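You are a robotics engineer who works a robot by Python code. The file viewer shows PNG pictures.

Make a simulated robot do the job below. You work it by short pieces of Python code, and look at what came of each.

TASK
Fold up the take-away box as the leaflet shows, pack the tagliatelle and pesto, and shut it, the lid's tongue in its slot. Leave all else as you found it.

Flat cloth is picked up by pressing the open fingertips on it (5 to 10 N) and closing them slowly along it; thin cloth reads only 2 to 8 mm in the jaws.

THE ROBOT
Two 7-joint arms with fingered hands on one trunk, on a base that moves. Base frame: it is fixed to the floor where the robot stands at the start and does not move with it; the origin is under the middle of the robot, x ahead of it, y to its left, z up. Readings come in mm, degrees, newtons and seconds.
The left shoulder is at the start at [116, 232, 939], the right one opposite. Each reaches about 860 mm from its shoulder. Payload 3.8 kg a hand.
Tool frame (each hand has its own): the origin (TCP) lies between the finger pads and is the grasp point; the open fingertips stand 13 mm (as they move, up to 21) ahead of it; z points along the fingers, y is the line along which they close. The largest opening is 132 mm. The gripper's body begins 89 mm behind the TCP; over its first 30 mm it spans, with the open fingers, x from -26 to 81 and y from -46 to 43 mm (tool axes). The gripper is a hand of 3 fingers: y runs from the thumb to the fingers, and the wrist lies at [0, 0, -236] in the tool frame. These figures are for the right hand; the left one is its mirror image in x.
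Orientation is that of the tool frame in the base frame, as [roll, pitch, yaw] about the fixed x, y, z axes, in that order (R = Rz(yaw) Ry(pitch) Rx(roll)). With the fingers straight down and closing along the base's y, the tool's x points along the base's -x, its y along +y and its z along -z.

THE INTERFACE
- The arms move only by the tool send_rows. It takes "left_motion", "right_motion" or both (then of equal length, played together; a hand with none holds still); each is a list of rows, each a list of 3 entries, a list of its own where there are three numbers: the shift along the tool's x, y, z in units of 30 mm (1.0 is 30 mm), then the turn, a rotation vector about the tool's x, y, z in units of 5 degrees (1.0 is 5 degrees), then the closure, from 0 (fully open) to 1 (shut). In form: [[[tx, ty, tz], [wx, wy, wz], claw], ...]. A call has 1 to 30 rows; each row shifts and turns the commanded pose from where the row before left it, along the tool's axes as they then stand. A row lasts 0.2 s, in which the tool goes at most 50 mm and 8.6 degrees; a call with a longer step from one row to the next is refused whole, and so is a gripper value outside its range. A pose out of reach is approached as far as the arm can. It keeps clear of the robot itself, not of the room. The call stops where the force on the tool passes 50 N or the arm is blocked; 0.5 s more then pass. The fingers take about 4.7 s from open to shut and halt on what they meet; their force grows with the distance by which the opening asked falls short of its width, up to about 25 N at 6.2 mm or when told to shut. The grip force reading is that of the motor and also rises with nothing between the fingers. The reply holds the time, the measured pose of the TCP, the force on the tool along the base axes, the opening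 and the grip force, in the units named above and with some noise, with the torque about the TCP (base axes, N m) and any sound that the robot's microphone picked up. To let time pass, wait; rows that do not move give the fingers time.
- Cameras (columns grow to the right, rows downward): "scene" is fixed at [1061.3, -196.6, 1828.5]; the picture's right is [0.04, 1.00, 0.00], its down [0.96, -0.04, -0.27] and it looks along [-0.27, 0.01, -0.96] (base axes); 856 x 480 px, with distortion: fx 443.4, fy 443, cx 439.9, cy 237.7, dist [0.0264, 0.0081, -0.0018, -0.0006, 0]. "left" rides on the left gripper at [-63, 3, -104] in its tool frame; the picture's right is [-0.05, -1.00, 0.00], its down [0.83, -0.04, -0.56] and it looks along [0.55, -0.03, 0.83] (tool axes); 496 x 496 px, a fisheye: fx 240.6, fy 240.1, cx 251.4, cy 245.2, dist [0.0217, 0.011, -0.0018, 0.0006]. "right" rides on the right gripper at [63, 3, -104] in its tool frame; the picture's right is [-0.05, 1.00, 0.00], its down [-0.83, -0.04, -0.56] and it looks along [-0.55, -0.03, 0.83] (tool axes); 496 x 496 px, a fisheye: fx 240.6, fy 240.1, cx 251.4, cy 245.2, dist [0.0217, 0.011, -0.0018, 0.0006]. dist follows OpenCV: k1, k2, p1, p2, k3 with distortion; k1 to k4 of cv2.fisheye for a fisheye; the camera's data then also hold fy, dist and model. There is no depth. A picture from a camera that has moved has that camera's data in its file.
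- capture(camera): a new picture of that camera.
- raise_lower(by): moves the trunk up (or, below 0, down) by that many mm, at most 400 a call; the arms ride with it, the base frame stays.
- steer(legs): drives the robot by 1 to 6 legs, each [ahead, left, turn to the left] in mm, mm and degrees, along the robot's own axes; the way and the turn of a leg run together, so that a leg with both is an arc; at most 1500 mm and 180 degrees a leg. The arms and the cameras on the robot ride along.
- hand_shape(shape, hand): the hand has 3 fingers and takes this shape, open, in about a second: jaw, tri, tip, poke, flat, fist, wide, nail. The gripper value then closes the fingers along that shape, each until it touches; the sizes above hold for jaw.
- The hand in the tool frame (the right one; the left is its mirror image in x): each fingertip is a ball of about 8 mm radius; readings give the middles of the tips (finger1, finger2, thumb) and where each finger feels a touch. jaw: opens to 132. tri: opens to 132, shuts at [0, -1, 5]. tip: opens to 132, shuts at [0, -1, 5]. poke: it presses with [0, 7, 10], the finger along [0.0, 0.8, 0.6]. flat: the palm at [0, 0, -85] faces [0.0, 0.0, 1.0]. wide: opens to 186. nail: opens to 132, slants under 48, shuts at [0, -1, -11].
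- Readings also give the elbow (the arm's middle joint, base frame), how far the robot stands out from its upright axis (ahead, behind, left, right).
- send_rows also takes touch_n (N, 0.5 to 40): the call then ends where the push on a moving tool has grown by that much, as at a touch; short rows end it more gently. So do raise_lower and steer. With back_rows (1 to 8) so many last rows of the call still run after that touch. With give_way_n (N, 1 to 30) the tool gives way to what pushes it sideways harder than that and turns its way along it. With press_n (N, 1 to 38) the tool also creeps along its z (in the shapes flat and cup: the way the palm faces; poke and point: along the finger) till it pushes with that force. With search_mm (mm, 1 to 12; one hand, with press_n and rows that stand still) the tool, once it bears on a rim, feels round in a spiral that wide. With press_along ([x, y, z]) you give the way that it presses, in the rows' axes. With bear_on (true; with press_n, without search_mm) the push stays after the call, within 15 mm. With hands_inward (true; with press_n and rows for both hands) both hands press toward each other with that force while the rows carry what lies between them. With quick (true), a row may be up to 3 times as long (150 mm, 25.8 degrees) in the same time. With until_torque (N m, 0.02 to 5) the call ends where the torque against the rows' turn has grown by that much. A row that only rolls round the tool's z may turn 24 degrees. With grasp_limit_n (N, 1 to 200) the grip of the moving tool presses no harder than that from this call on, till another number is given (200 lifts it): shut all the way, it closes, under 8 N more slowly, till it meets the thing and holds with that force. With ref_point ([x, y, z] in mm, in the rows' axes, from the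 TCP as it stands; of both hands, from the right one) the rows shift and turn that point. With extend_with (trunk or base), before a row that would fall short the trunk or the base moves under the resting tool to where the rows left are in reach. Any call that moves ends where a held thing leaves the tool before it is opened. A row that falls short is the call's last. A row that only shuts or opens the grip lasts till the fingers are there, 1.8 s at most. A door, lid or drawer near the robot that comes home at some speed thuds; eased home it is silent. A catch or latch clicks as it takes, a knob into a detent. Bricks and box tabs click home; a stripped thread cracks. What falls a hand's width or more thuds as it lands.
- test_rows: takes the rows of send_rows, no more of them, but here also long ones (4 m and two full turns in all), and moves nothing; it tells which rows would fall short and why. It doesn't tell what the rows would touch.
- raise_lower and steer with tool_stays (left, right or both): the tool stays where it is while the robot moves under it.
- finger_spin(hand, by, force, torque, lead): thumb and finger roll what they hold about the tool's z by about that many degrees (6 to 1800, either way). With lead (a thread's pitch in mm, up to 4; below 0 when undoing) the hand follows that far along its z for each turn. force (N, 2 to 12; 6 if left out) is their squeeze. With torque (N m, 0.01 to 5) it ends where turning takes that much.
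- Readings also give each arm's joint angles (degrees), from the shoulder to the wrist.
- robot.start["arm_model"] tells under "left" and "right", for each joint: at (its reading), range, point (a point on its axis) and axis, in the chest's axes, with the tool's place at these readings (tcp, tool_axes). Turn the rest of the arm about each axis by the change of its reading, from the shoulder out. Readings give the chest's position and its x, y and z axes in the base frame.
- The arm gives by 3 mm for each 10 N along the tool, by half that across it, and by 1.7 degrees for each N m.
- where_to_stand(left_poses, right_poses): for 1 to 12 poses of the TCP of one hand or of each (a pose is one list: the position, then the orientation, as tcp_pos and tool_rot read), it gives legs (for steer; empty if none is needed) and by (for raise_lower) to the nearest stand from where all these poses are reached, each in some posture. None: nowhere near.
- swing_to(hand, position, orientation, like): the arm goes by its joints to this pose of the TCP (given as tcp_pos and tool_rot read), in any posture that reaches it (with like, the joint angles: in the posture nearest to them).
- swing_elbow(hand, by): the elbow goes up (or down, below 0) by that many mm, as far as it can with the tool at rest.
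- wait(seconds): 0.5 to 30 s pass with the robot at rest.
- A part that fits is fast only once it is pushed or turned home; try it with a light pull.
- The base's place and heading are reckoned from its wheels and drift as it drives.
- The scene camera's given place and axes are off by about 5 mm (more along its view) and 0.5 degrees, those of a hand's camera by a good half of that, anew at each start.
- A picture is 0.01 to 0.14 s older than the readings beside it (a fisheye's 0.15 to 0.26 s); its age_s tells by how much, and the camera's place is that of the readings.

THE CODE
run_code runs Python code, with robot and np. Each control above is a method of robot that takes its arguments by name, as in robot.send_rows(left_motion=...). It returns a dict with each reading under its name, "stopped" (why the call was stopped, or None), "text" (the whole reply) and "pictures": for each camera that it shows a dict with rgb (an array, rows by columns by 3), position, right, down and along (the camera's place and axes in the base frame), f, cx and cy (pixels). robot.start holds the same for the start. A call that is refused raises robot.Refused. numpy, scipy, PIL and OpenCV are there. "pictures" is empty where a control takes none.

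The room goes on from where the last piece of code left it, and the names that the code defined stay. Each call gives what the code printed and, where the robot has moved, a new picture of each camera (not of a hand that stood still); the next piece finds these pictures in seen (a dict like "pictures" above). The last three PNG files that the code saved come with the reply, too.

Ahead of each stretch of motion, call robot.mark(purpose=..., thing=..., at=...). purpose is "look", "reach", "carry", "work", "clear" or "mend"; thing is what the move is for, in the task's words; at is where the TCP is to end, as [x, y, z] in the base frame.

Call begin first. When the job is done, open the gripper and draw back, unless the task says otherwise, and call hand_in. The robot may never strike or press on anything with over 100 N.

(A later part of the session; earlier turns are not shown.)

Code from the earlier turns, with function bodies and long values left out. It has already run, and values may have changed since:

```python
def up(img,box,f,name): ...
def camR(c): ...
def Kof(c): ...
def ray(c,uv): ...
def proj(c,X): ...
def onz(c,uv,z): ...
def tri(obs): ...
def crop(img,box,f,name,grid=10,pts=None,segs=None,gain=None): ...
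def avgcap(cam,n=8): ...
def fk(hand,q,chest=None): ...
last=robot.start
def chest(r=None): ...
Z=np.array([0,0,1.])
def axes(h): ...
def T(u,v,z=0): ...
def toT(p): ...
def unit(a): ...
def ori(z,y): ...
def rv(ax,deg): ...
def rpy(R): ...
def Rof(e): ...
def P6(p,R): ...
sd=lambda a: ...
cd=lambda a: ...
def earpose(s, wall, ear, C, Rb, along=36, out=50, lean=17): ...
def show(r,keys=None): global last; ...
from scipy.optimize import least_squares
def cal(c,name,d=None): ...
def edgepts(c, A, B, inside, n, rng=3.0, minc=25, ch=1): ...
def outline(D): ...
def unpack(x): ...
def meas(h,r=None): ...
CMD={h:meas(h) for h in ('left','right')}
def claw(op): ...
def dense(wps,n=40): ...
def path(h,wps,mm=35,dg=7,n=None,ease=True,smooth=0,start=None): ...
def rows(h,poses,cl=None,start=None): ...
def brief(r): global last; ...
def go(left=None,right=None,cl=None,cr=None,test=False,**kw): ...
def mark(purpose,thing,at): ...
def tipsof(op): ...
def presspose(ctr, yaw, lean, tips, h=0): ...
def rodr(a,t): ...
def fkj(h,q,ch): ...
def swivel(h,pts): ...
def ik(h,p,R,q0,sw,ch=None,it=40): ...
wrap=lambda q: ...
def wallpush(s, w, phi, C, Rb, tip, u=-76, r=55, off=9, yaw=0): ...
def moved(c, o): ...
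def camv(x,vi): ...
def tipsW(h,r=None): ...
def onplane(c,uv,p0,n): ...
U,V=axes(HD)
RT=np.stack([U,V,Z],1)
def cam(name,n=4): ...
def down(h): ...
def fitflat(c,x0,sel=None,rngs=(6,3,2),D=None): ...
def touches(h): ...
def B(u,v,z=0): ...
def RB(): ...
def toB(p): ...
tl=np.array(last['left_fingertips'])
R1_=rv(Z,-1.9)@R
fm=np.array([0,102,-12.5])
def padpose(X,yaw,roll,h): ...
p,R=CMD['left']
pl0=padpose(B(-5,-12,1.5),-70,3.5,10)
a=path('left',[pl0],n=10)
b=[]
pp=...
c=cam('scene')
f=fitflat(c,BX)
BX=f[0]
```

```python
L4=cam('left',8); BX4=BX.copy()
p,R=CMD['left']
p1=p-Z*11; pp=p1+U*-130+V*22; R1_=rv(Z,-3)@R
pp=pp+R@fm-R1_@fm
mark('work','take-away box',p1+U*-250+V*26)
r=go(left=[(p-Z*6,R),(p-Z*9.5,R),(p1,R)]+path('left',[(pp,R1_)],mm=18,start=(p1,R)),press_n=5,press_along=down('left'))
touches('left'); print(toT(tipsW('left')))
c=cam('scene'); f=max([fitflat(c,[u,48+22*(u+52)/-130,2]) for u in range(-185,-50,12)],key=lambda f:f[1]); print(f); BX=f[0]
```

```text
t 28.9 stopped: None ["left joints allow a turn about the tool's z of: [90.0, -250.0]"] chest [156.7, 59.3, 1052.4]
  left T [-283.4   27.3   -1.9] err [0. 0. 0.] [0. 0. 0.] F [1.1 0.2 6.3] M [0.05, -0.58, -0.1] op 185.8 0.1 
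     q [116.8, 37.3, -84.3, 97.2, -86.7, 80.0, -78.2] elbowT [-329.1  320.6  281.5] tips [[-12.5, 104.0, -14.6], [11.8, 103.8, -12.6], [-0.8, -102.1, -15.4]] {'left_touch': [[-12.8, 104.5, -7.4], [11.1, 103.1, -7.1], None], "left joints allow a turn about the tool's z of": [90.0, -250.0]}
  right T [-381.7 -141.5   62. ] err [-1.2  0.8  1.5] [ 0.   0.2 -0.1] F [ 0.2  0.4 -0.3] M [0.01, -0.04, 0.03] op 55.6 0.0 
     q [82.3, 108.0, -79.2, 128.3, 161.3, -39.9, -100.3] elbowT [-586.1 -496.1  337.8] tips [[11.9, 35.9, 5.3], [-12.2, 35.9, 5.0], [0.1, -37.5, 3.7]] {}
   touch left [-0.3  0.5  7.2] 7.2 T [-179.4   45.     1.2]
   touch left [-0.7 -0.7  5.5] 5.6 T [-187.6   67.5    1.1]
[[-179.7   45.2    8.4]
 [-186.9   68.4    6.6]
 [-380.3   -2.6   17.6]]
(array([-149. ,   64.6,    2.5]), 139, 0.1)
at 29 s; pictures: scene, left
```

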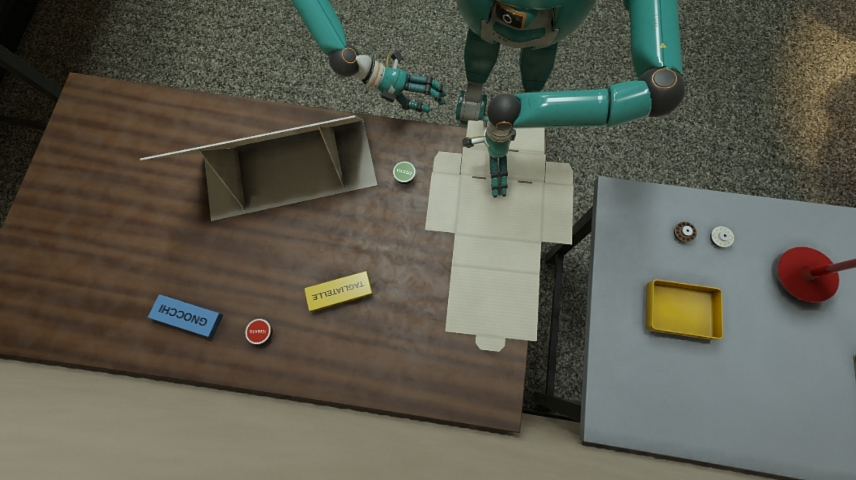

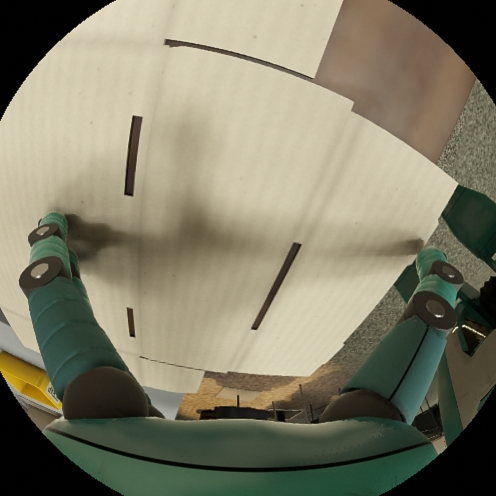

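```python
p,R=CMD['left']
pp=p+U*-120+V*8; R1_=rv(Z,-3)@R
pp=pp+R@fm-R1_@fm
r=go(left=[(p,R)]*2+path('left',[(pp,R1_)],mm=14),press_n=10,press_along=down('left'))
touches('left'); print(toT(tipsW('left')))
notfront=lambda o: min(o[0][0],o[1][0])>-142
c=cam('scene'); f=max([fitflat(c,[u,70,1],notfront) for u in range(-275,-150,10)],key=lambda f:f[1]); print(f); BX=f[0]
```

```text
t 31.7 stopped: None ["left joints allow a turn about the tool's z of: [110.0, -230.0]"] chest [156.6, 59.3, 1052.5]
  left T [-403.1   41.5   -4.2] err [0. 0. 0.] [0. 0. 0.] F [4.  0.2 8.9] M [0.08, -0.89, -0.08] op 185.8 0.0 
     q [116.5, 38.7, -84.7, 122.4, -92.4, 79.6, -56.7] elbowT [-323.2  331.3  283.5] tips [[-12.4, 102.5, -12.7], [11.8, 103.8, -12.6], [-0.8, -102.1, -15.4]] {'left_touch': [[-11.8, 102.8, -6.7], [11.2, 103.0, -7.1], None], "left joints allow a turn about the tool's z of": [110.0, -230.0]}
  right T [-381.7 -141.5   62. ] err [-1.2  0.8  1.5] [ 0.   0.2 -0.1] F [-0.1 -0.3  0.5] M [0.01, -0.01, 0.02] op 55.6 0.1 
     q [82.3, 108.0, -79.2, 128.3, 161.3, -39.9, -100.3] elbowT [-586.1 -496.1  337.8] tips [[11.9, 35.9, 5.3], [-12.2, 35.9, 5.0], [0.1, -37.5, 3.7]] {}
   touch left [0.6 0.3 6. ] 6.0 T [-300.3   54.4   -0.2]
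   touch left [-0.6 -0.8  5.5] 5.6 T [-305.5   76.8    0.2]
[[-300.3   53.8    5.8]
 [-304.8   77.7    5.7]
 [-501.7   16.6   13.9]]
(array([-253.2,   69.9,    1.1]), 122, 0.08)
at 32 s; pictures: scene, left
```

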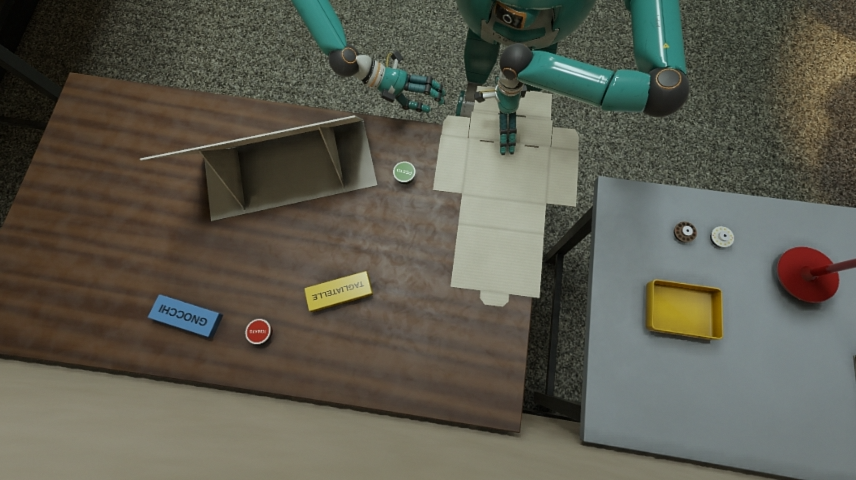

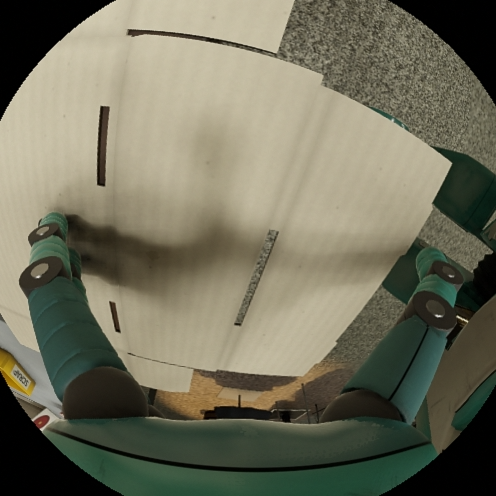

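```python
p,R=CMD['left']
pl0=padpose(B(215,35,1.5),-94,3.5,16)
a=[(p+Z*12,R)]+path('left',[(p+Z*24+U*15,R),(pl0[0]+Z*8-U*30,pl0[1]),pl0],mm=45,start=(p+Z*12,R))
go(left=a,test=True)
mark('reach','take-away box',pl0[0])
r=go(left=a); CMD['left']=meas('left'); print(toT(tipsW('left')))
c=cam('scene'); f=fitflat(c,BX,notfront); print(f); BX=f[0]
```

```text
9 every row is in reach
left fingertips at the last pose, as now bent (base frame): [[808.0, -22.0, 791.0], [814.0, 2.0, 790.0], [614.0, 43.0, 812.0]]
t 34.0 stopped: None ["left joints allow a turn about the tool's z of: [40.0, -310.0]"] chest [156.7, 59.4, 1052.9]
  left T [-143.1  115.5    6.2] err [ -1.8  -0.8 -12.1] [-0.1  2.   0. ] F [ 0.3 -0.4 -0.2] M [0.02, -0.02, -0.01] op 185.8 0.1 
     q [114.2, 38.2, -81.0, 64.8, -82.7, 87.2, -132.4] elbowT [-327.9  325.9  270.2] tips [[-11.9, 101.3, -13.0], [10.8, 101.5, -13.1], [-0.8, -102.1, -15.4]] {"left joints allow a turn about the tool's z of": [40.0, -310.0]}
  right T [-381.6 -141.4   62.1] err [-1.1  0.9  1.6] [ 0.   0.2 -0.1] F [0.2 0.7 0.3] M [-0.02, -0.01, 0.0] op 55.6 0.0 
     q [82.3, 108.0, -79.2, 128.3, 161.2, -39.9, -100.3] elbowT [-588.9 -496.4  339.1] tips [[11.9, 35.9, 5.3], [-12.2, 35.9, 5.0], [0.1, -37.5, 3.7]] {}
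[[ -42.1   96.5    9.5]
 [ -40.3  119.2    9.5]
 [-243.   121.7   31.3]]
(array([-254.9,   69.7,    1.1]), 110, 0.11)
at 34 s; pictures: scene, left
```

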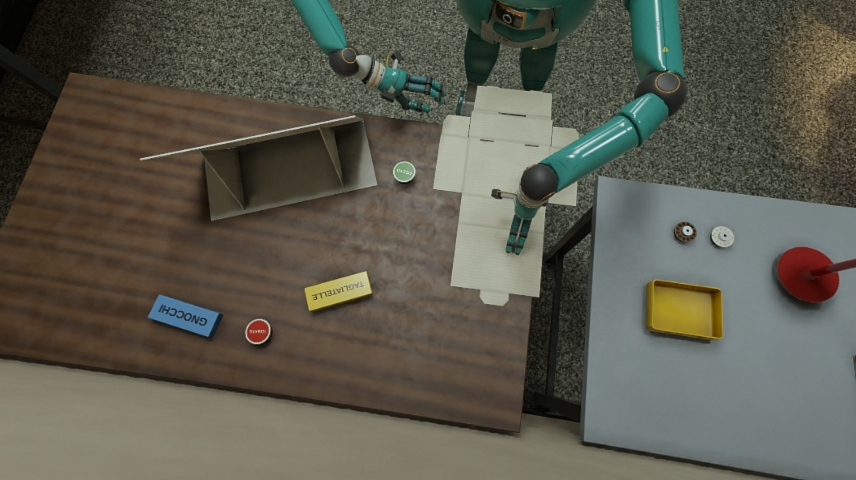

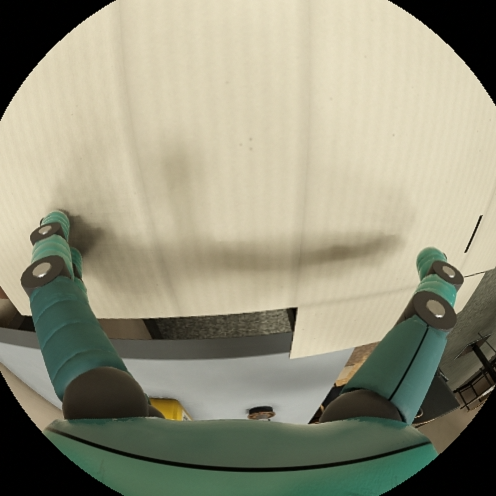

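```python
p,R=CMD['left']
p1=p-Z*11; pp=p1+U*-57+V*2
mark('work','take-away box',pp)
r=go(left=[(p-Z*4,R),(p-Z*8,R),(p1,R)]+path('left',[(pp,R)],mm=13,start=(p1,R)),press_n=9,press_along=down('left'))
touches('left'); print(toT(tipsW('left')))
c=cam('scene'); f=max([fitflat(c,[u,71,1],notfront) for u in range(-312,-260,8)],key=lambda f:f[1]); print(f); BX=f[0]
R5=cam('right',6); crop(R5['rgb'],(70,100,400,400),4,'a.png',grid=20)
```

```text
t 36.3 stopped: None ["left joints allow a turn about the tool's z of: [50.0, -290.0]"] chest [156.4, 59.3, 1052.9]
  left T [-195.5  114.7   -1.2] err [0. 0. 0.] [0. 0. 0.] F [ 4.2 -0.6  8.9] M [-0.27, -0.93, 0.04] op 185.8 0.1 
     q [112.4, 45.6, -81.1, 85.5, -86.0, 83.3, -119.2] elbowT [-335.2  372.7  273.2] tips [[-11.6, 102.8, -13.5], [12.2, 103.3, -13.2], [-0.8, -102.1, -15.4]] {'left_touch': [[-11.2, 103.0, -7.1], [12.6, 102.0, -7.4], None], "left joints allow a turn about the tool's z of": [50.0, -290.0]}
  right T [-381.8 -141.6   62. ] err [-1.2  0.8  1.5] [ 0.   0.2 -0.1] F [-0.4  0.4  0.4] M [-0.02, -0.01, -0.03] op 55.6 0.0 
     q [82.2, 108.0, -79.2, 128.2, 161.3, -39.9, -100.3] elbowT [-590.5 -492.1  340.5] tips [[11.9, 35.9, 5.3], [-12.2, 35.9, 5.0], [0.1, -37.5, 3.7]] {}
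   touch left [0.4 0.2 6.4] 6.4 T [-93.2  96.9   0.8]
   touch left [ 0.4 -1.3  5.8] 6.0 T [-92.7 120.8   0.9]
[[ -93.1   96.6    7.2]
 [ -91.1  120.3    6.7]
 [-296.5  120.5   19.4]]
(array([-307.1,   71.3,    1. ]), 110, 0.1)
at 36 s; pictures: scene, left, a.png
```

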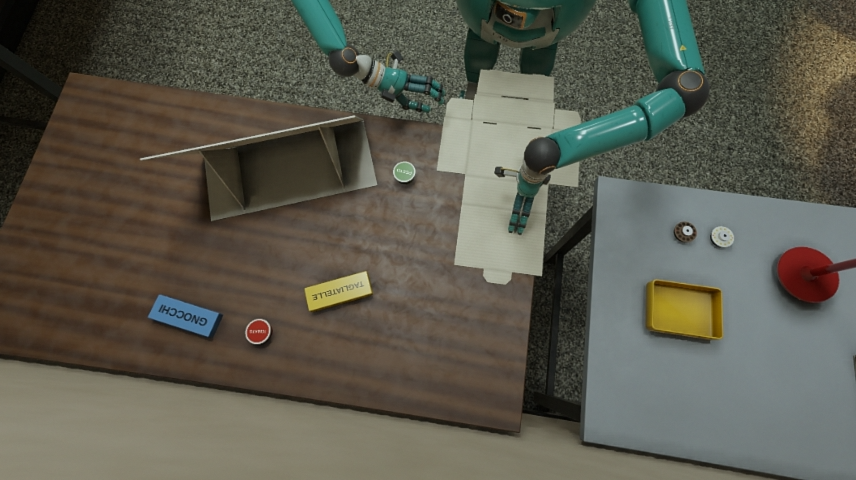

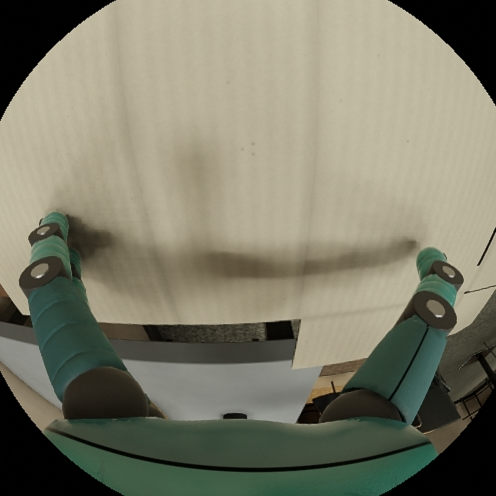

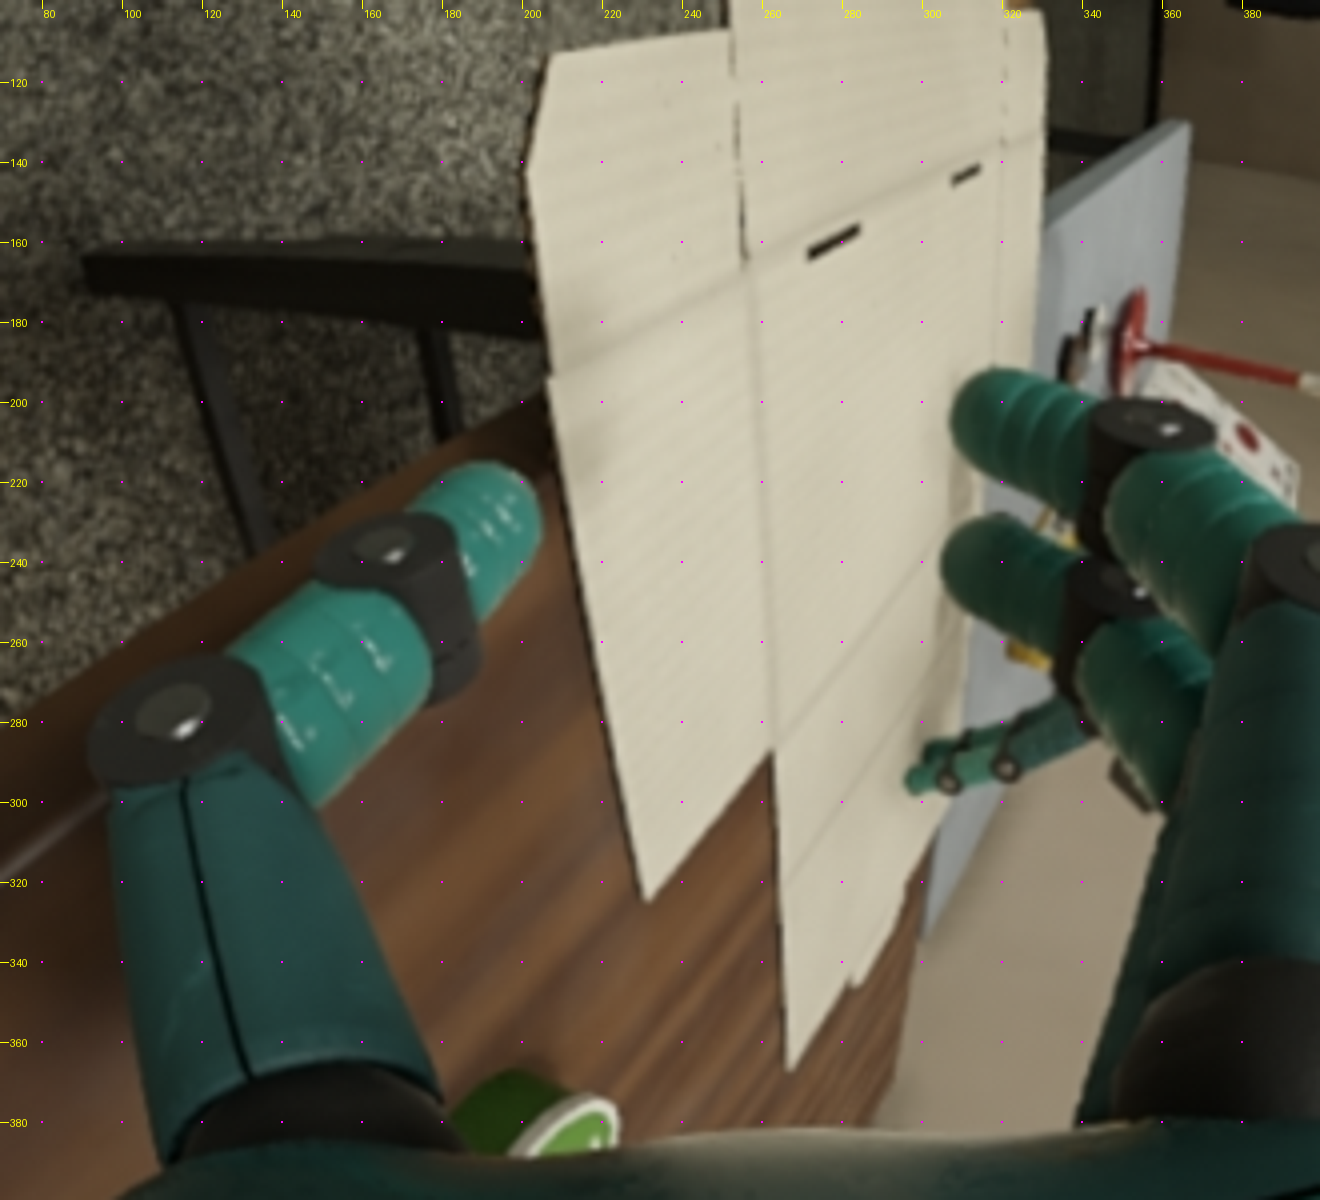

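```python
print('corner',toT(onz(R5,(206.5,194),783)),'model',toT(B(-79,-181,1)),'back',toT(onz(R5,(231.5,325),783)),toT(B(78,-181,1)))
print('table edge',toT(onz(R5,[(205,208),(96,301),(72,316)],781)))
p,R=CMD['left']
piv=p+R@np.array([0,33,-7.]); Rr=rv(R[:,0],-6.4)
if (Rr@(R@tl[2]))[2]>(R@tl[2])[2]: Rr=Rr.T
mark('work','take-away box',p)
r=go(left=path('left',[(piv+Rr@(p-piv)+U*3,Rr@R)],n=3,ease=False)+[(piv+Rr@(p-piv)+U*3,Rr@R)],press_n=9,bear_on=True)
touches('left')
th=np.array(last['right_fingertips'][2])
def wp(w,phi,**k): return wallpush(-1,w,phi,B(0,0,-1),RB(),th,**k)
seq=[wp(0,32,r=92,off=10),wp(0,32,r=72,off=19),wp(0,32,r=57,off=18),wp(12,32,r=57,off=13)]+[wp(w,np.interp(w,[30,60,90,120],[34,42,55,65]),r=57) for w in range(25,116,10)]
a=path('right',seq,mm=14,dg=5)
go(right=a,test=True)
```

```text
corner [-383.2 -111.     1. ] model [-382.9 -111.1    1. ] back [-223.7 -107.7    1. ] [-225.9 -108.3    1. ]
table edge [[-372.  -112.9   -1. ]
 [-360.4 -215.8   -1. ]
 [-362.3 -232.6   -1. ]]
t 37.6 stopped: None ["left joints allow a turn about the tool's z of: [50.0, -280.0]"] chest [156.3, 59.3, 1052.9]
  left T [-196.2  114.9   -5.8] err [0. 0. 0.] [0. 0. 0.] F [ 0.3 -0.3  7.9] M [0.08, 0.11, 0.01] op 184.9 0.1 
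     q [112.0, 47.1, -81.7, 90.0, -90.0, 80.5, -115.8] elbowT [-340.2  377.   272.9] tips [[-12.6, 101.0, -11.9], [11.8, 101.6, -12.1], [0.3, -101.7, -15.9]] {'left_still pressing with': 9, 'left_touch': [[-10.5, 100.6, -5.0], [11.8, 101.8, -4.8], [0.7, -103.1, -8.7]], "left joints allow a turn about the tool's z of": [50.0, -280.0]}
  right T [-381.9 -141.6   62.1] err [-1.3  0.8  1.6] [ 0.   0.2 -0.1] F [-0.1 -0.2  0.4] M [0.02, 0.02, 0.0] op 55.6 0.1 
     q [82.3, 108.0, -79.2, 128.3, 161.3, -39.9, -100.3] elbowT [-587.5 -493.8  341.8] tips [[11.9, 35.9, 5.3], [-12.2, 35.9, 5.0], [0.1, -37.5, 3.7]] {}
   touch left [ 2.1 -0.4  6.9] 7.2 T [-96.6  97.9   1.2]
   touch left [0.  0.2 7.3] 7.3 T [-93.9 120.1   0.8]
   touch left [ 0.4 -1.4  7.2] 7.3 T [-299.1  122.5    0.9]
17 every row is in reach
right fingertips at the last pose, as now bent (base frame): [[451.0, -5.0, 870.0], [474.0, -9.0, 870.0], [451.0, -72.0, 838.0]]
at 38 s; pictures: scene, left
```

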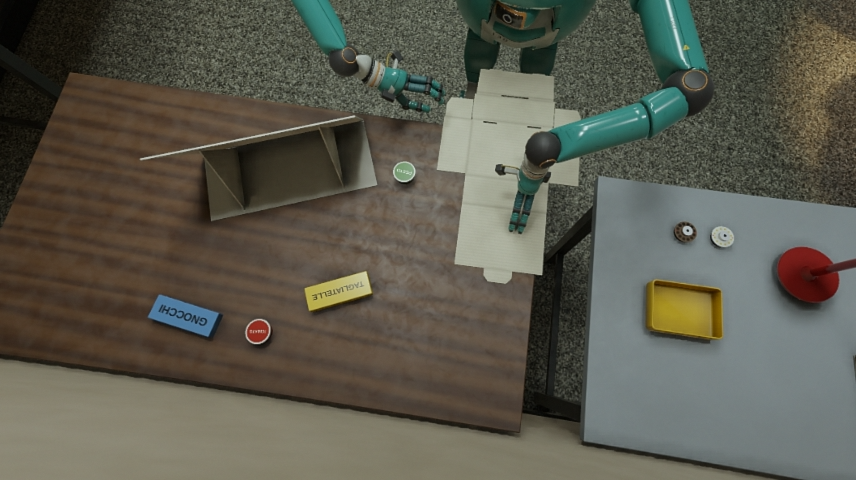

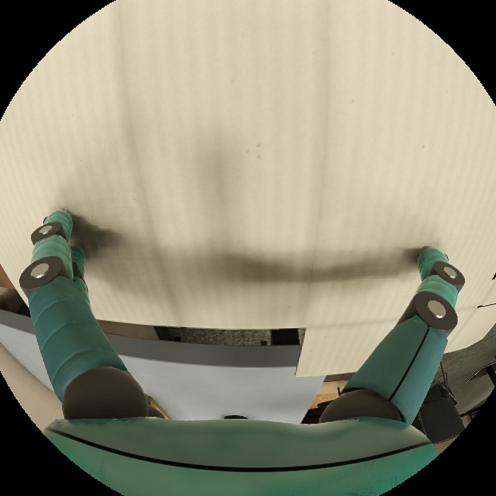

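```python
c=cam('scene'); f=fitflat(c,BX,notfront); print(f); BX=f[0]
phi_=lambda w:np.interp(w,[30,60,90,120,150],[34,42,55,65,75])
seq=[wp(0,32,r=92,off=10),wp(0,32,r=72,off=19),wp(0,32,r=57,off=18),wp(12,32,r=57,off=13)]+[wp(w,phi_(w),r=57) for w in range(25,56,10)]
a=path('right',seq,mm=14,dg=5)
mark('work','take-away box: right side wall',a[-1][0])
r=go(right=a); touches('right')
```

```text
(array([-309.2,   71.4,    1.1]), 112, 0.1)
t 40.5 stopped: None ["right joints allow a turn about the tool's z of: [260.0, -120.0]"] chest [156.1, 59.2, 1052.9]
  left T [-194.5  116.8   -2.9] err [1.7 1.9 2.9] [ 0.1 -0.  -0.3] F [ 1.5  3.2 10.6] M [-0.07, 0.05, -0.18] op 185.7 0.0 
     q [112.2, 47.3, -81.5, 90.0, -89.8, 80.7, -116.2] elbowT [-338.6  377.9  276.1] tips [[-12.0, 102.7, -13.3], [12.7, 102.3, -11.2], [0.3, -101.7, -15.9]] {'left_still pressing with': 9, 'left_touch': [[-12.0, 103.1, -6.8], [11.0, 102.1, -6.2], [0.5, -102.8, -9.3]]}
  right T [-382.5  -56.7   71.7] err [ 0.1 -0.2 -0.7] [-0.2  0.3 -0.4] F [-2.  -3.5 -1.7] M [-0.05, 0.05, -0.04] op 57.6 0.1 
     q [99.2, 96.5, -82.7, 137.4, 125.7, -31.5, -52.7] elbowT [-524.  -477.3  322.6] tips [[11.9, 35.9, 5.3], [-12.2, 35.9, 5.0], [0.2, -39.1, 4.3]] {'right_touch': [None, None, [-0.9, -31.5, 3.8]], "right joints allow a turn about the tool's z of": [260.0, -120.0]}
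   touch right [-1.1  7.6 -0.5] 7.7 T [-381.6  -74.5   45.4]
at 40 s; pictures: scene, right, left
```

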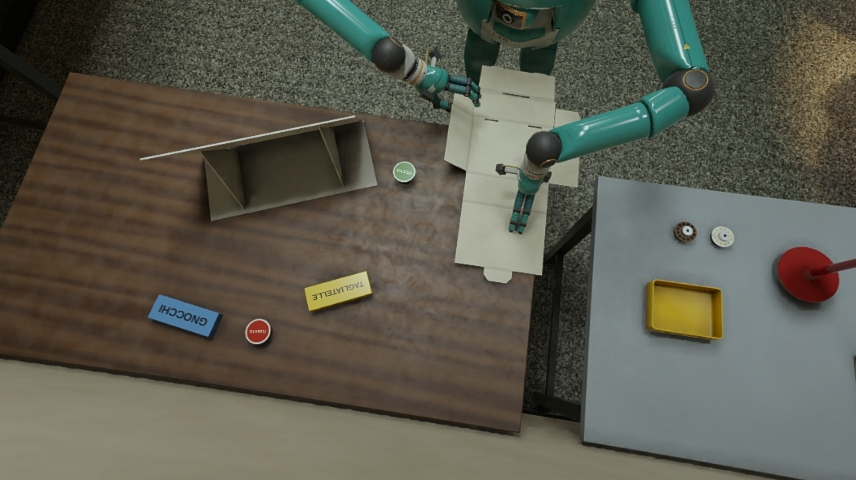

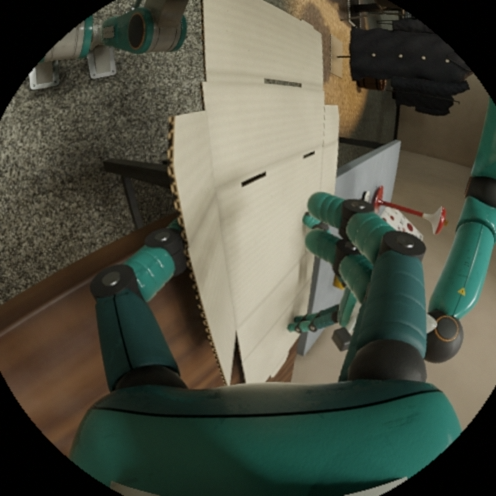

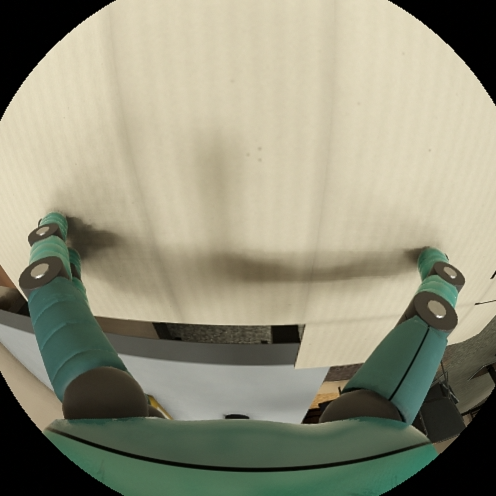

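```python
CMD['left']=meas('left')
r=go(left=[CMD['left']]*3,press_n=18,bear_on=True); touches('left'); touches('right')
rear=lambda o: min(o[0][0],o[1][0])>80
c=cam('scene'); f=fitflat(c,BX,rear); print(f); BX=f[0]
a=path('right',[wp(w,phi_(w),r=57,u=-72) for w in range(65,116,10)],mm=12,dg=5)
mark('work','take-away box: right side wall',a[-1][0])
r=go(right=a); touches('right'); touches('left')
c=cam('scene'); f=fitflat(c,BX,rear); print(f); BX=f[0]
```

```text
t 41.6 stopped: None ["left joints allow a turn about the tool's z of: [50.0, -280.0]"] chest [155.8, 59.3, 1052.9]
  left T [-194.8  115.9   -4.5] err [0. 0. 0.] [0. 0. 0.] F [ 0.7  3.1 17.4] M [0.01, 0.23, -0.15] op 185.6 0.1 
     q [112.0, 47.2, -81.5, 89.9, -89.8, 80.6, -116.3] elbowT [-334.9  379.8  276.9] tips [[-12.0, 102.7, -13.3], [12.7, 102.3, -11.2], [0.3, -101.7, -15.9]] {'left_mean force': [1.88, 2.41, 14.74], 'left_still pressing with': 18, 'left_touch': [[-11.8, 102.7, -6.2], [10.2, 101.4, -6.0], [-0.4, -101.9, -9.1]], "left joints allow a turn about the tool's z of": [50.0, -280.0]}
  right T [-384.6  -56.3   71.6] err [-1.9  0.2 -0.8] [-0.   0.3 -0.4] F [-1.2 -2.4 -3.2] M [0.06, 0.02, 0.0] op 54.8 0.1 
     q [99.1, 96.3, -82.7, 137.4, 125.7, -31.3, -52.9] elbowT [-526.6 -478.2  322.9] tips [[11.9, 35.9, 5.3], [-12.2, 35.9, 5.0], [-0.5, -35.6, 4.0]] {'right_mean force': [-1.73, -2.74, -2.88], 'right_touch': [None, None, [0.2, -29.2, 4.8]]}
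   touch left [0.2 0.  7.1] 7.1 T [-93.4  96.7   3.8]
   touch left [-2.5 -0.9  5.2] 5.8 T [-93.1 118.8   3.3]
   touch left [-0.7 -0.2  6.8] 6.8 T [-296.6  123.     2.6]
   touch right [0.7 6.4 0.8] 6.5 T [-384.7  -71.7   46.3]
(array([-310.3,   73.5,    0.6]), 66, 0.13)
t 43.8 stopped: None ["right joints allow a turn about the tool's z of: [170.0, -170.0]"] chest [155.1, 59.8, 1051.6]
  left T [-195.5  116.7   -7.1] err [-0.7  0.8 -2.6] [0.  0.3 0.1] F [ 0.8  1.8 16.1] M [0.07, 0.29, -0.23] op 185.7 0.1 
     q [111.7, 46.9, -81.7, 89.4, -89.9, 80.5, -116.5] elbowT [-337.3  377.2  274.1] tips [[-12.0, 102.7, -13.3], [11.8, 100.9, -12.4], [0.1, -102.6, -15.7]] {'left_still pressing with': 18, 'left_touch': [[-11.2, 101.9, -7.6], [11.1, 102.2, -7.0], [-0.5, -103.1, -10.3]]}
  right T [-383.6   13.1   76.9] err [-2.1  0.6  1.3] [-0.1 -0.  -0.1] F [-0.  -3.1 -1.2] M [-0.03, 0.01, -0.02] op 55.1 0.1 
     q [123.7, 71.5, -89.4, 136.7, 96.5, -49.5, -0.4] elbowT [-410.4 -383.9  356. ] tips [[11.9, 35.9, 5.3], [-12.2, 35.9, 5.0], [-0.5, -35.6, 4.0]] {'right_touch': [None, None, [-0.1, -31.8, 10.1]], "right joints allow a turn about the tool's z of": [170.0, -170.0]}
   touch right [0.4 3.8 6.1] 7.2 T [-383.3  -10.8   53.6]
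   touch left [ 0.8 -0.8  5.7] 5.8 T [-94.8  98.4   2. ]
   touch left [-0.7  1.3  5.4] 5.6 T [-92.9 120.6   1.2]
   touch left [-0.6 -0.5  5.4] 5.5 T [-298.5  123.6    1.8]
(array([-309.6,   73. ,    0.6]), 66, 0.09)
at 44 s; pictures: scene, right, left
```

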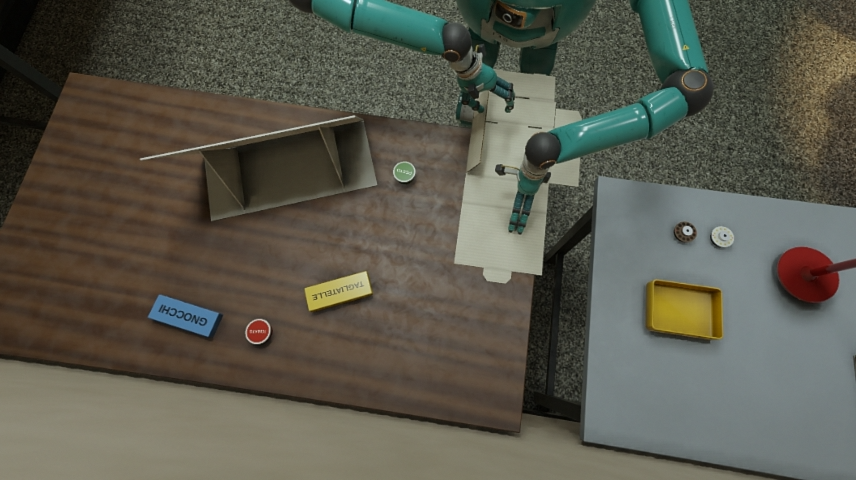

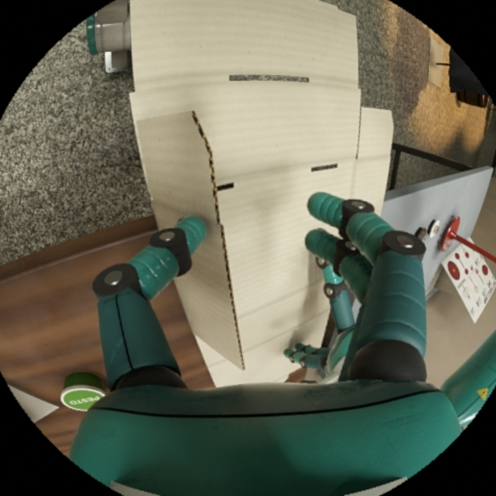

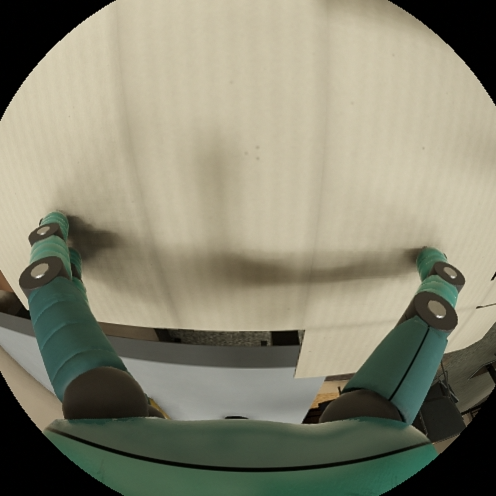

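```python
ANG=dict(wR=113,eR=0,wL=0,eL=0,f=0,t1=0,t2=0,b=0,l=0,g=0)
GE=dict(a=79.5,b=107.5,side=73.7,fo=78.,strip=6.5,inner=73.,back=80.5,lid=159.,tg=31.7)
def panels(A=None,bx=None):
    A={**ANG,**(A or {})}; bx=BX if bx is None else bx; g=GE; a=g['a']; b=g['b']
    C=T(bx[0],bx[1],0.5); Rb=RT@rv(Z,bx[2]); out={}
    def ch(F,o,ax,an): return F[0]+F[1]@np.array(o,float),F[1]@rv(ax,an)
    def put(n,F,pts): out[n]=F[0]+np.c_[np.array(pts,float),np.zeros(len(pts))]@F[1].T
    F0=(C,Rb); put('base',F0,[(-a,-b),(a,-b),(a,b),(-a,b)])
    for s,k in((-1,'R'),(1,'L')):
        F=ch(F0,(0,s*b,0),[1,0,0],s*A['w'+k]); put('w'+k,F,[(-79,0),(77.8,0),(77.8,s*g['side']),(-79,s*g['side'])])
        F=ch(F,(-79,0,0),[0,1,0],A['e'+k]); put('e'+k,F,[(0,s*2),(0,s*71.8),(-38.5,s*71.8),(-59.7,s*61.5),(-59.7,s*2)])
        put('s'+k,F0,[(-77.5,s*40.5),(-73.5,s*40.5),(-73.5,s*77),(-77.5,s*77)])
    F=ch(F0,(-a,0,0),[0,1,0],A['f']); put('f',F,[(0,-108),(-g['fo'],-108),(-g['fo'],108),(0,108)])
    F=ch(F,(-g['fo'],0,0),[0,1,0],A['t1']); put('slot',F,[(-1.5,-36.5),(-5,-36.5),(-5,36.5),(-1.5,36.5)])
    F=ch(F,(-g['strip'],0,0),[0,1,0],A['t2']); put('in',F,[(0,-103),(-g['inner'],-101.5),(-g['inner'],101.5),(0,103)])
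    F=ch(F0,(a,0,0),[0,1,0],-A['b']); put('b',F,[(0,-106.5),(g['back'],-106.5),(g['back'],106.5),(0,106.5)])
    F=ch(F,(g['back'],0,0),[0,1,0],-A['l']); put('l',F,[(0,-106.5),(g['lid'],-106.5),(g['lid'],106.5),(0,106.5)])
    F=ch(F,(g['lid'],0,0),[0,1,0],-A['g']); put('g',F,[(0,-34),(18,-34),(g['tg'],-22),(g['tg'],22),(18,34),(0,34)])
    return out
def overlay(c,name,box=None,f=None,A=None,only=None,grid=20):
    segs=[]
    for k,Pn in panels(A).items():
        if only and k not in only: continue
        Q=np.vstack([Pn,Pn[:1]])
        for p0,p1 in zip(Q[:-1],Q[1:]): segs.append(proj(c,np.linspace(p0,p1,12)))
    box=box or (0,0,c['rgb'].shape[1],c['rgb'].shape[0]); f=f or 1200/max(box[2]-box[0],box[3]-box[1])
    crop(c['rgb'],box,f,name,grid=grid,segs=segs)
def fitang(obs,names,pose=False,apply=True):
    global BX
    def res(x):
        Pn=panels(dict(zip(names,x)),x[len(names):] if pose else None)
        return np.concatenate([proj(c,Pn[k][i])-uv for c,k,i,uv in obs])
    s=least_squares(res,[ANG[n] for n in names]+(list(BX) if pose else []))
    print(dict(zip(names,map(float,s.x.round(1)))),s.x[len(names):],'res',s.fun)
    if apply:
        ANG.update(zip(names,s.x))
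        if pose: BX=s.x[len(names):]
c=cam('right'); fitang([(c,'eR',3,(195,112)),(c,'wR',2,(243,369))],['wR','eR']); overlay(c,'a.png',(100,40,420,400))
a=path('right',[wp(100,66,r=56,u=-73),wp(85,68,r=53,u=-78),wp(78,70,r=50,u=-90,off=11)],mm=12,dg=5)
mark('work','take-away box: right ear',a[-1][0])
r=go(right=a); touches('right')
c=cam('right'); overlay(c,'b.png',(60,40,420,400),A=dict(wR=90))
```

```text
{'wR': 115.4, 'eR': 4.6} [] res [ 0.   0.2 -1.1 -1. ]
t 46.1 stopped: None ["right joints allow a turn about the tool's z of: [170.0, -170.0]"] chest [155.0, 59.9, 1051.6]
  left T [-195.9  116.6   -7. ] err [-1.1  0.7 -2.5] [0.  0.3 0.1] F [-1.3  2.6 16.9] M [0.09, 0.35, -0.17] op 185.6 0.1 
     q [111.7, 46.9, -81.7, 89.5, -89.8, 80.5, -116.5] elbowT [-337.3  377.2  274.1] tips [[-12.0, 102.7, -13.3], [11.8, 100.9, -12.4], [-0.3, -102.3, -16.1]] {'left_still pressing with': 18, 'left_touch': [[-11.1, 102.6, -7.1], [11.5, 102.7, -6.8], [0.2, -102.2, -10.3]]}
  right T [-399.7  -22.7   63.3] err [-1.3  0.5  0.4] [ 0.  -0.1 -0.1] F [0.  0.  0.1] M [-0.01, 0.01, 0.01] op 55.9 0.0 
     q [124.2, 74.2, -90.7, 140.7, 95.0, -55.0, 1.3] elbowT [-420.3 -391.7  357.6] tips [[11.9, 35.9, 5.3], [-12.2, 35.9, 5.0], [0.6, -38.2, 5.3]] {'right_touch': [None, None, [-0.4, -28.6, 5.5]], "right joints allow a turn about the tool's z of": [170.0, -170.0]}
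   touch right [-1.   9.6  0.2] 9.7 T [-399.1  -47.7   48.4]
at 46 s; pictures: scene, right, a.png, b.png
```

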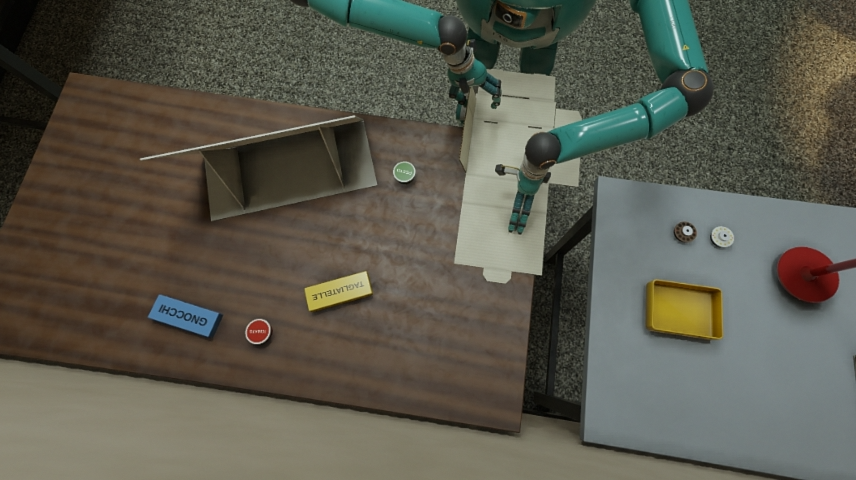

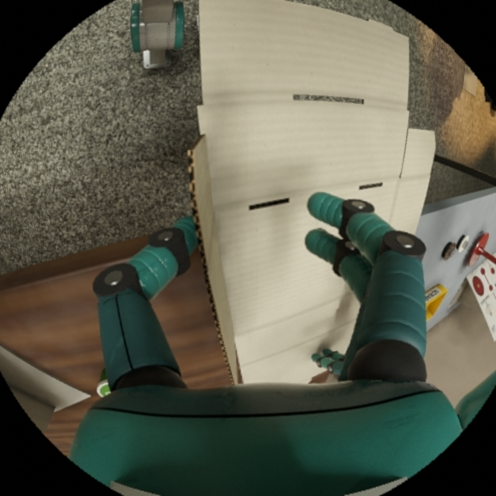

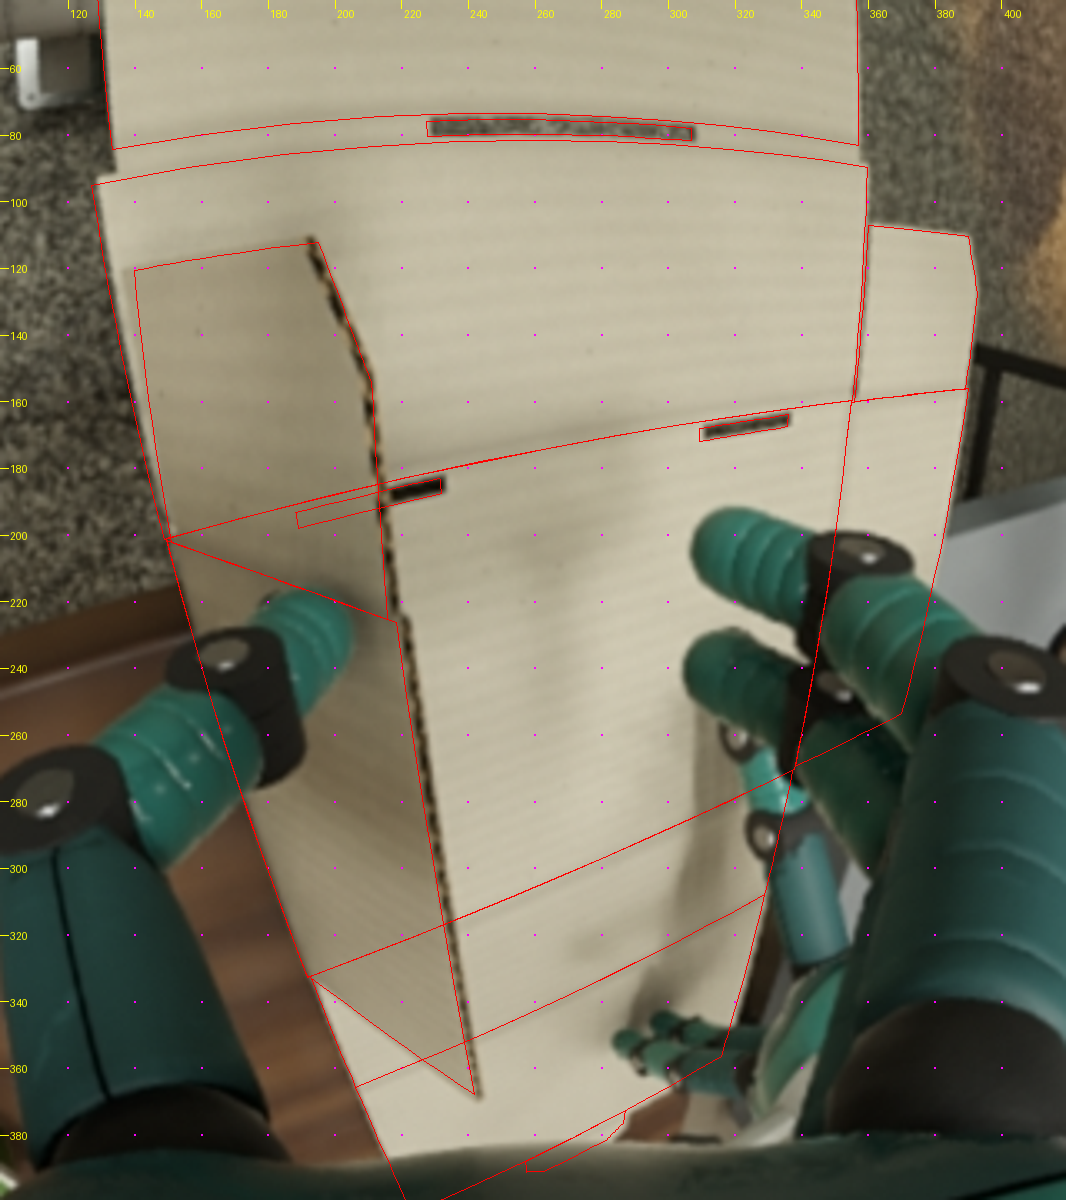

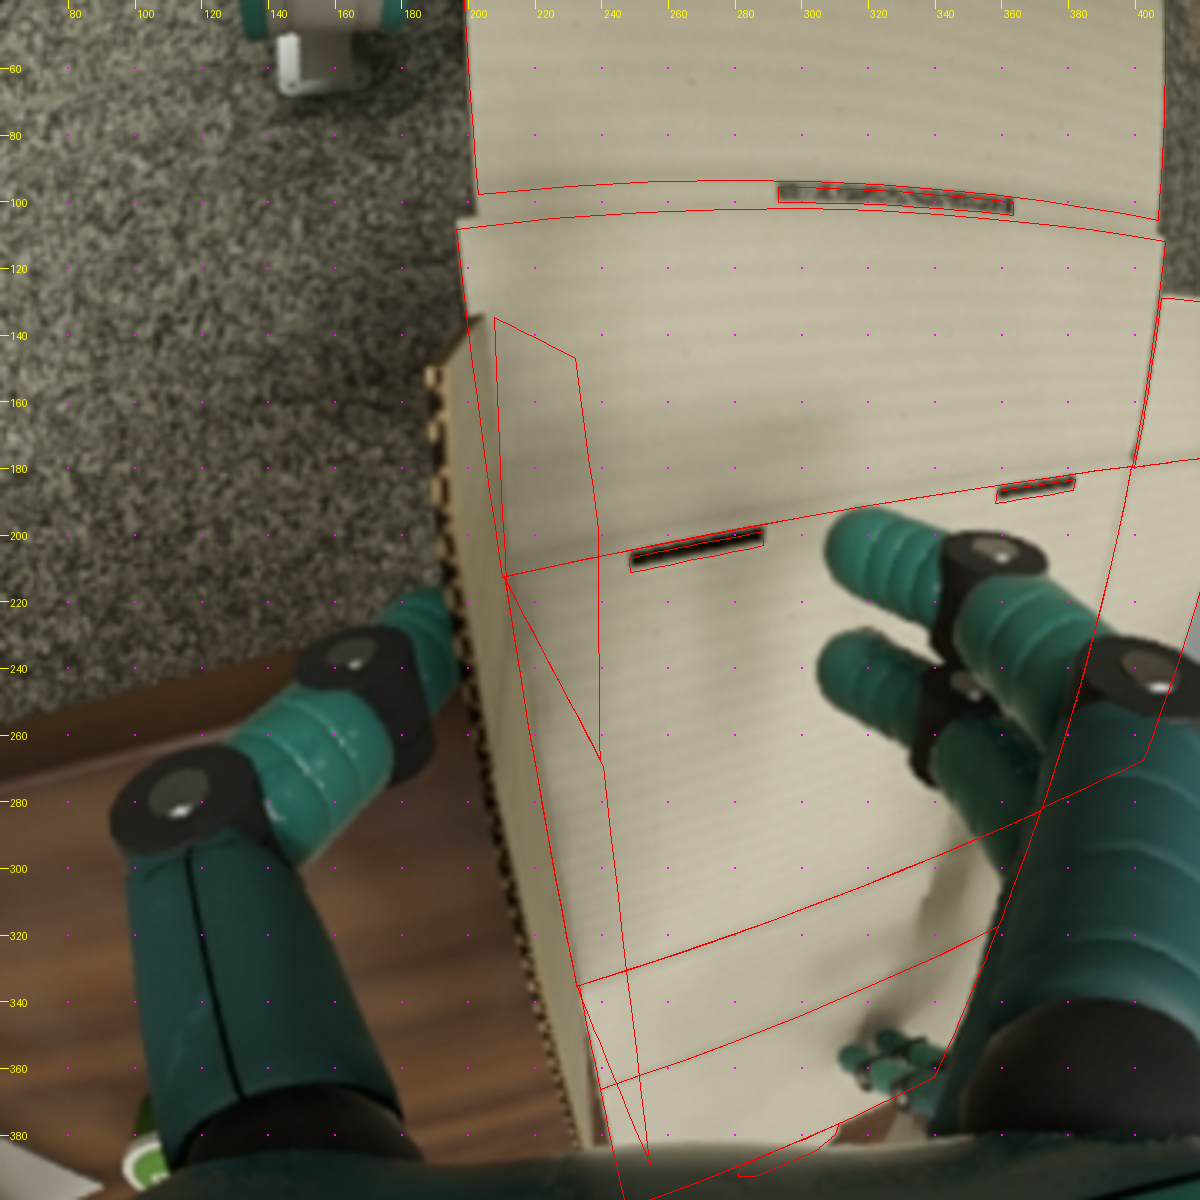

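```python
fitang([(c,'eR',3,(190,150)),(c,'wR',3,(204,272))],['wR','eR'])
r=robot.wait(seconds=0.6); brief(r)
a=path('right',[wp(w,max(68,phi_(w)),r=57,u=-73) for w in (90,105,115,125,134)]+[wp(w,72,r=56,u=-73) for w in (120,105,90)]+[wp(76,75,r=50,u=-90,off=11)],mm=16,dg=5)
mark('work','take-away box: right side wall',a[-1][0])
a1=path('right',[wp(w,max(68,phi_(w)),r=57,u=-73) for w in (90,105,115,125,135)],mm=16,dg=5)
a2=path('right',[wp(w,72,r=56,u=-73) for w in (120,105,90)]+[wp(74,76,r=50,u=-92,off=11)],mm=18,dg=5,start=a1[-1])
r=go(right=a1+[a1[-1]]); touches('right')
c1=cam('right'); overlay(c1,'a.png',(60,40,420,400),A=dict(wR=135))
r=go(right=a2); touches('right')
c=cam('right'); overlay(c,'b.png',(60,40,420,400),A=dict(wR=90))
```

```text
{'wR': 75.2, 'eR': 1.7} [] res [0.3 2.8 0.4 3.8]
t 46.7 stopped: None [] chest [155.1, 59.8, 1051.6]
  left T [-195.9  116.6   -7. ] err [-1.1  0.7 -2.5] [0.  0.3 0.1] F [-1.4  3.2 17.1] M [0.07, 0.35, -0.17] op 185.6 0.0 
     q [111.7, 46.9, -81.7, 89.5, -89.8, 80.5, -116.5] elbowT [-337.3  377.2  274.1] tips [[-12.0, 102.7, -13.3], [11.8, 100.9, -12.4], [-0.3, -102.3, -16.1]] {'left_mean force': [-0.66, 2.89, 17.11], 'left_still pressing with': 18, 'left_touch': [[-10.8, 101.3, -6.7], [12.7, 101.8, -7.5], [-0.3, -101.7, -9.9]]}
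  right T [-399.8  -22.6   62.9] err [-1.3  0.6 -0. ] [ 0.1 -0.1 -0.1] F [ 1.  -0.4  0.3] M [0.01, 0.02, 0.02] op 55.9 0.1 
     q [124.2, 74.2, -90.7, 140.7, 95.0, -54.9, 1.3] elbowT [-420.3 -391.7  357.6] tips [[11.9, 35.9, 5.3], [-12.2, 35.9, 5.0], [0.2, -37.4, 3.6]] {'right_mean force': [-0.15, -0.95, -0.35], 'right_touch': [None, None, [0.1, -29.1, 4.7]]}
t 48.5 stopped: None ["right joints allow a turn about the tool's z of: [200.0, -180.0]"] chest [155.1, 59.6, 1051.3]
  left T [-195.7  116.5   -7.3] err [-0.8  0.6 -2.8] [0.  0.3 0.1] F [-1.5  2.1 18.4] M [0.05, 0.49, -0.23] op 185.7 0.1 
     q [111.7, 47.0, -81.6, 89.4, -89.7, 80.5, -116.7] elbowT [-337.3  377.2  274.1] tips [[-12.0, 102.7, -13.3], [11.4, 104.1, -13.4], [-0.3, -102.3, -16.1]] {'left_still pressing with': 18, 'left_touch': [[-10.7, 102.3, -6.7], [11.5, 103.2, -7.1], [0.7, -102.6, -9.8]]}
  right T [-382.    33.    61.7] err [ 0.1  0.9 -1.3] [-0.3  0.1 -0.3] F [ 0.7 -2.9  1. ] M [-0.07, 0.04, -0.01] op 55.8 0.1 
     q [127.0, 61.7, -91.1, 132.9, 94.5, -54.8, 7.1] elbowT [-377.9 -332.   364.4] tips [[11.9, 35.9, 5.3], [-12.2, 35.9, 5.0], [0.2, -37.4, 3.6]] {'right_touch': [None, None, [0.3, -34.1, 10.9]], "right joints allow a turn about the tool's z of": [200.0, -180.0]}
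   touch right [0.1 3.3 7.3] 8.0 T [-382.1    4.6   39.9]
t 50.2 stopped: None ["right joints allow a turn about the tool's z of: [170.0, -170.0]"] chest [155.2, 59.8, 1051.3]
  left T [-195.2  116.5   -6.9] err [-0.3  0.6 -2.4] [ 0.1  0.2 -0. ] F [ 0.9  1.  18.5] M [0.12, 0.34, -0.18] op 185.9 0.1 
     q [111.8, 46.9, -81.6, 89.5, -89.9, 80.5, -116.5] elbowT [-337.3  377.2  274.1] tips [[-12.3, 100.9, -13.0], [11.7, 101.8, -12.3], [-0.3, -102.3, -16.1]] {'left_still pressing with': 18, 'left_touch': [[-10.6, 102.1, -5.7], [11.9, 102.0, -7.4], [-0.3, -101.6, -9.8]]}
  right T [-399.8  -22.4   57.5] err [ 0.6  2.5 -0.2] [ 0.2  0.2 -0.1] F [-0.4 -0.8 -0.7] M [0.0, -0.01, 0.0] op 55.2 0.2 
     q [126.6, 69.2, -91.9, 139.3, 94.9, -59.8, 5.0] elbowT [-402.9 -370.1  364.7] tips [[11.9, 35.9, 5.3], [-12.2, 35.9, 5.0], [-0.4, -36.5, 5.1]] {"right joints allow a turn about the tool's z of": [170.0, -170.0]}
at 50 s; pictures: scene, right, a.png, b.png
```

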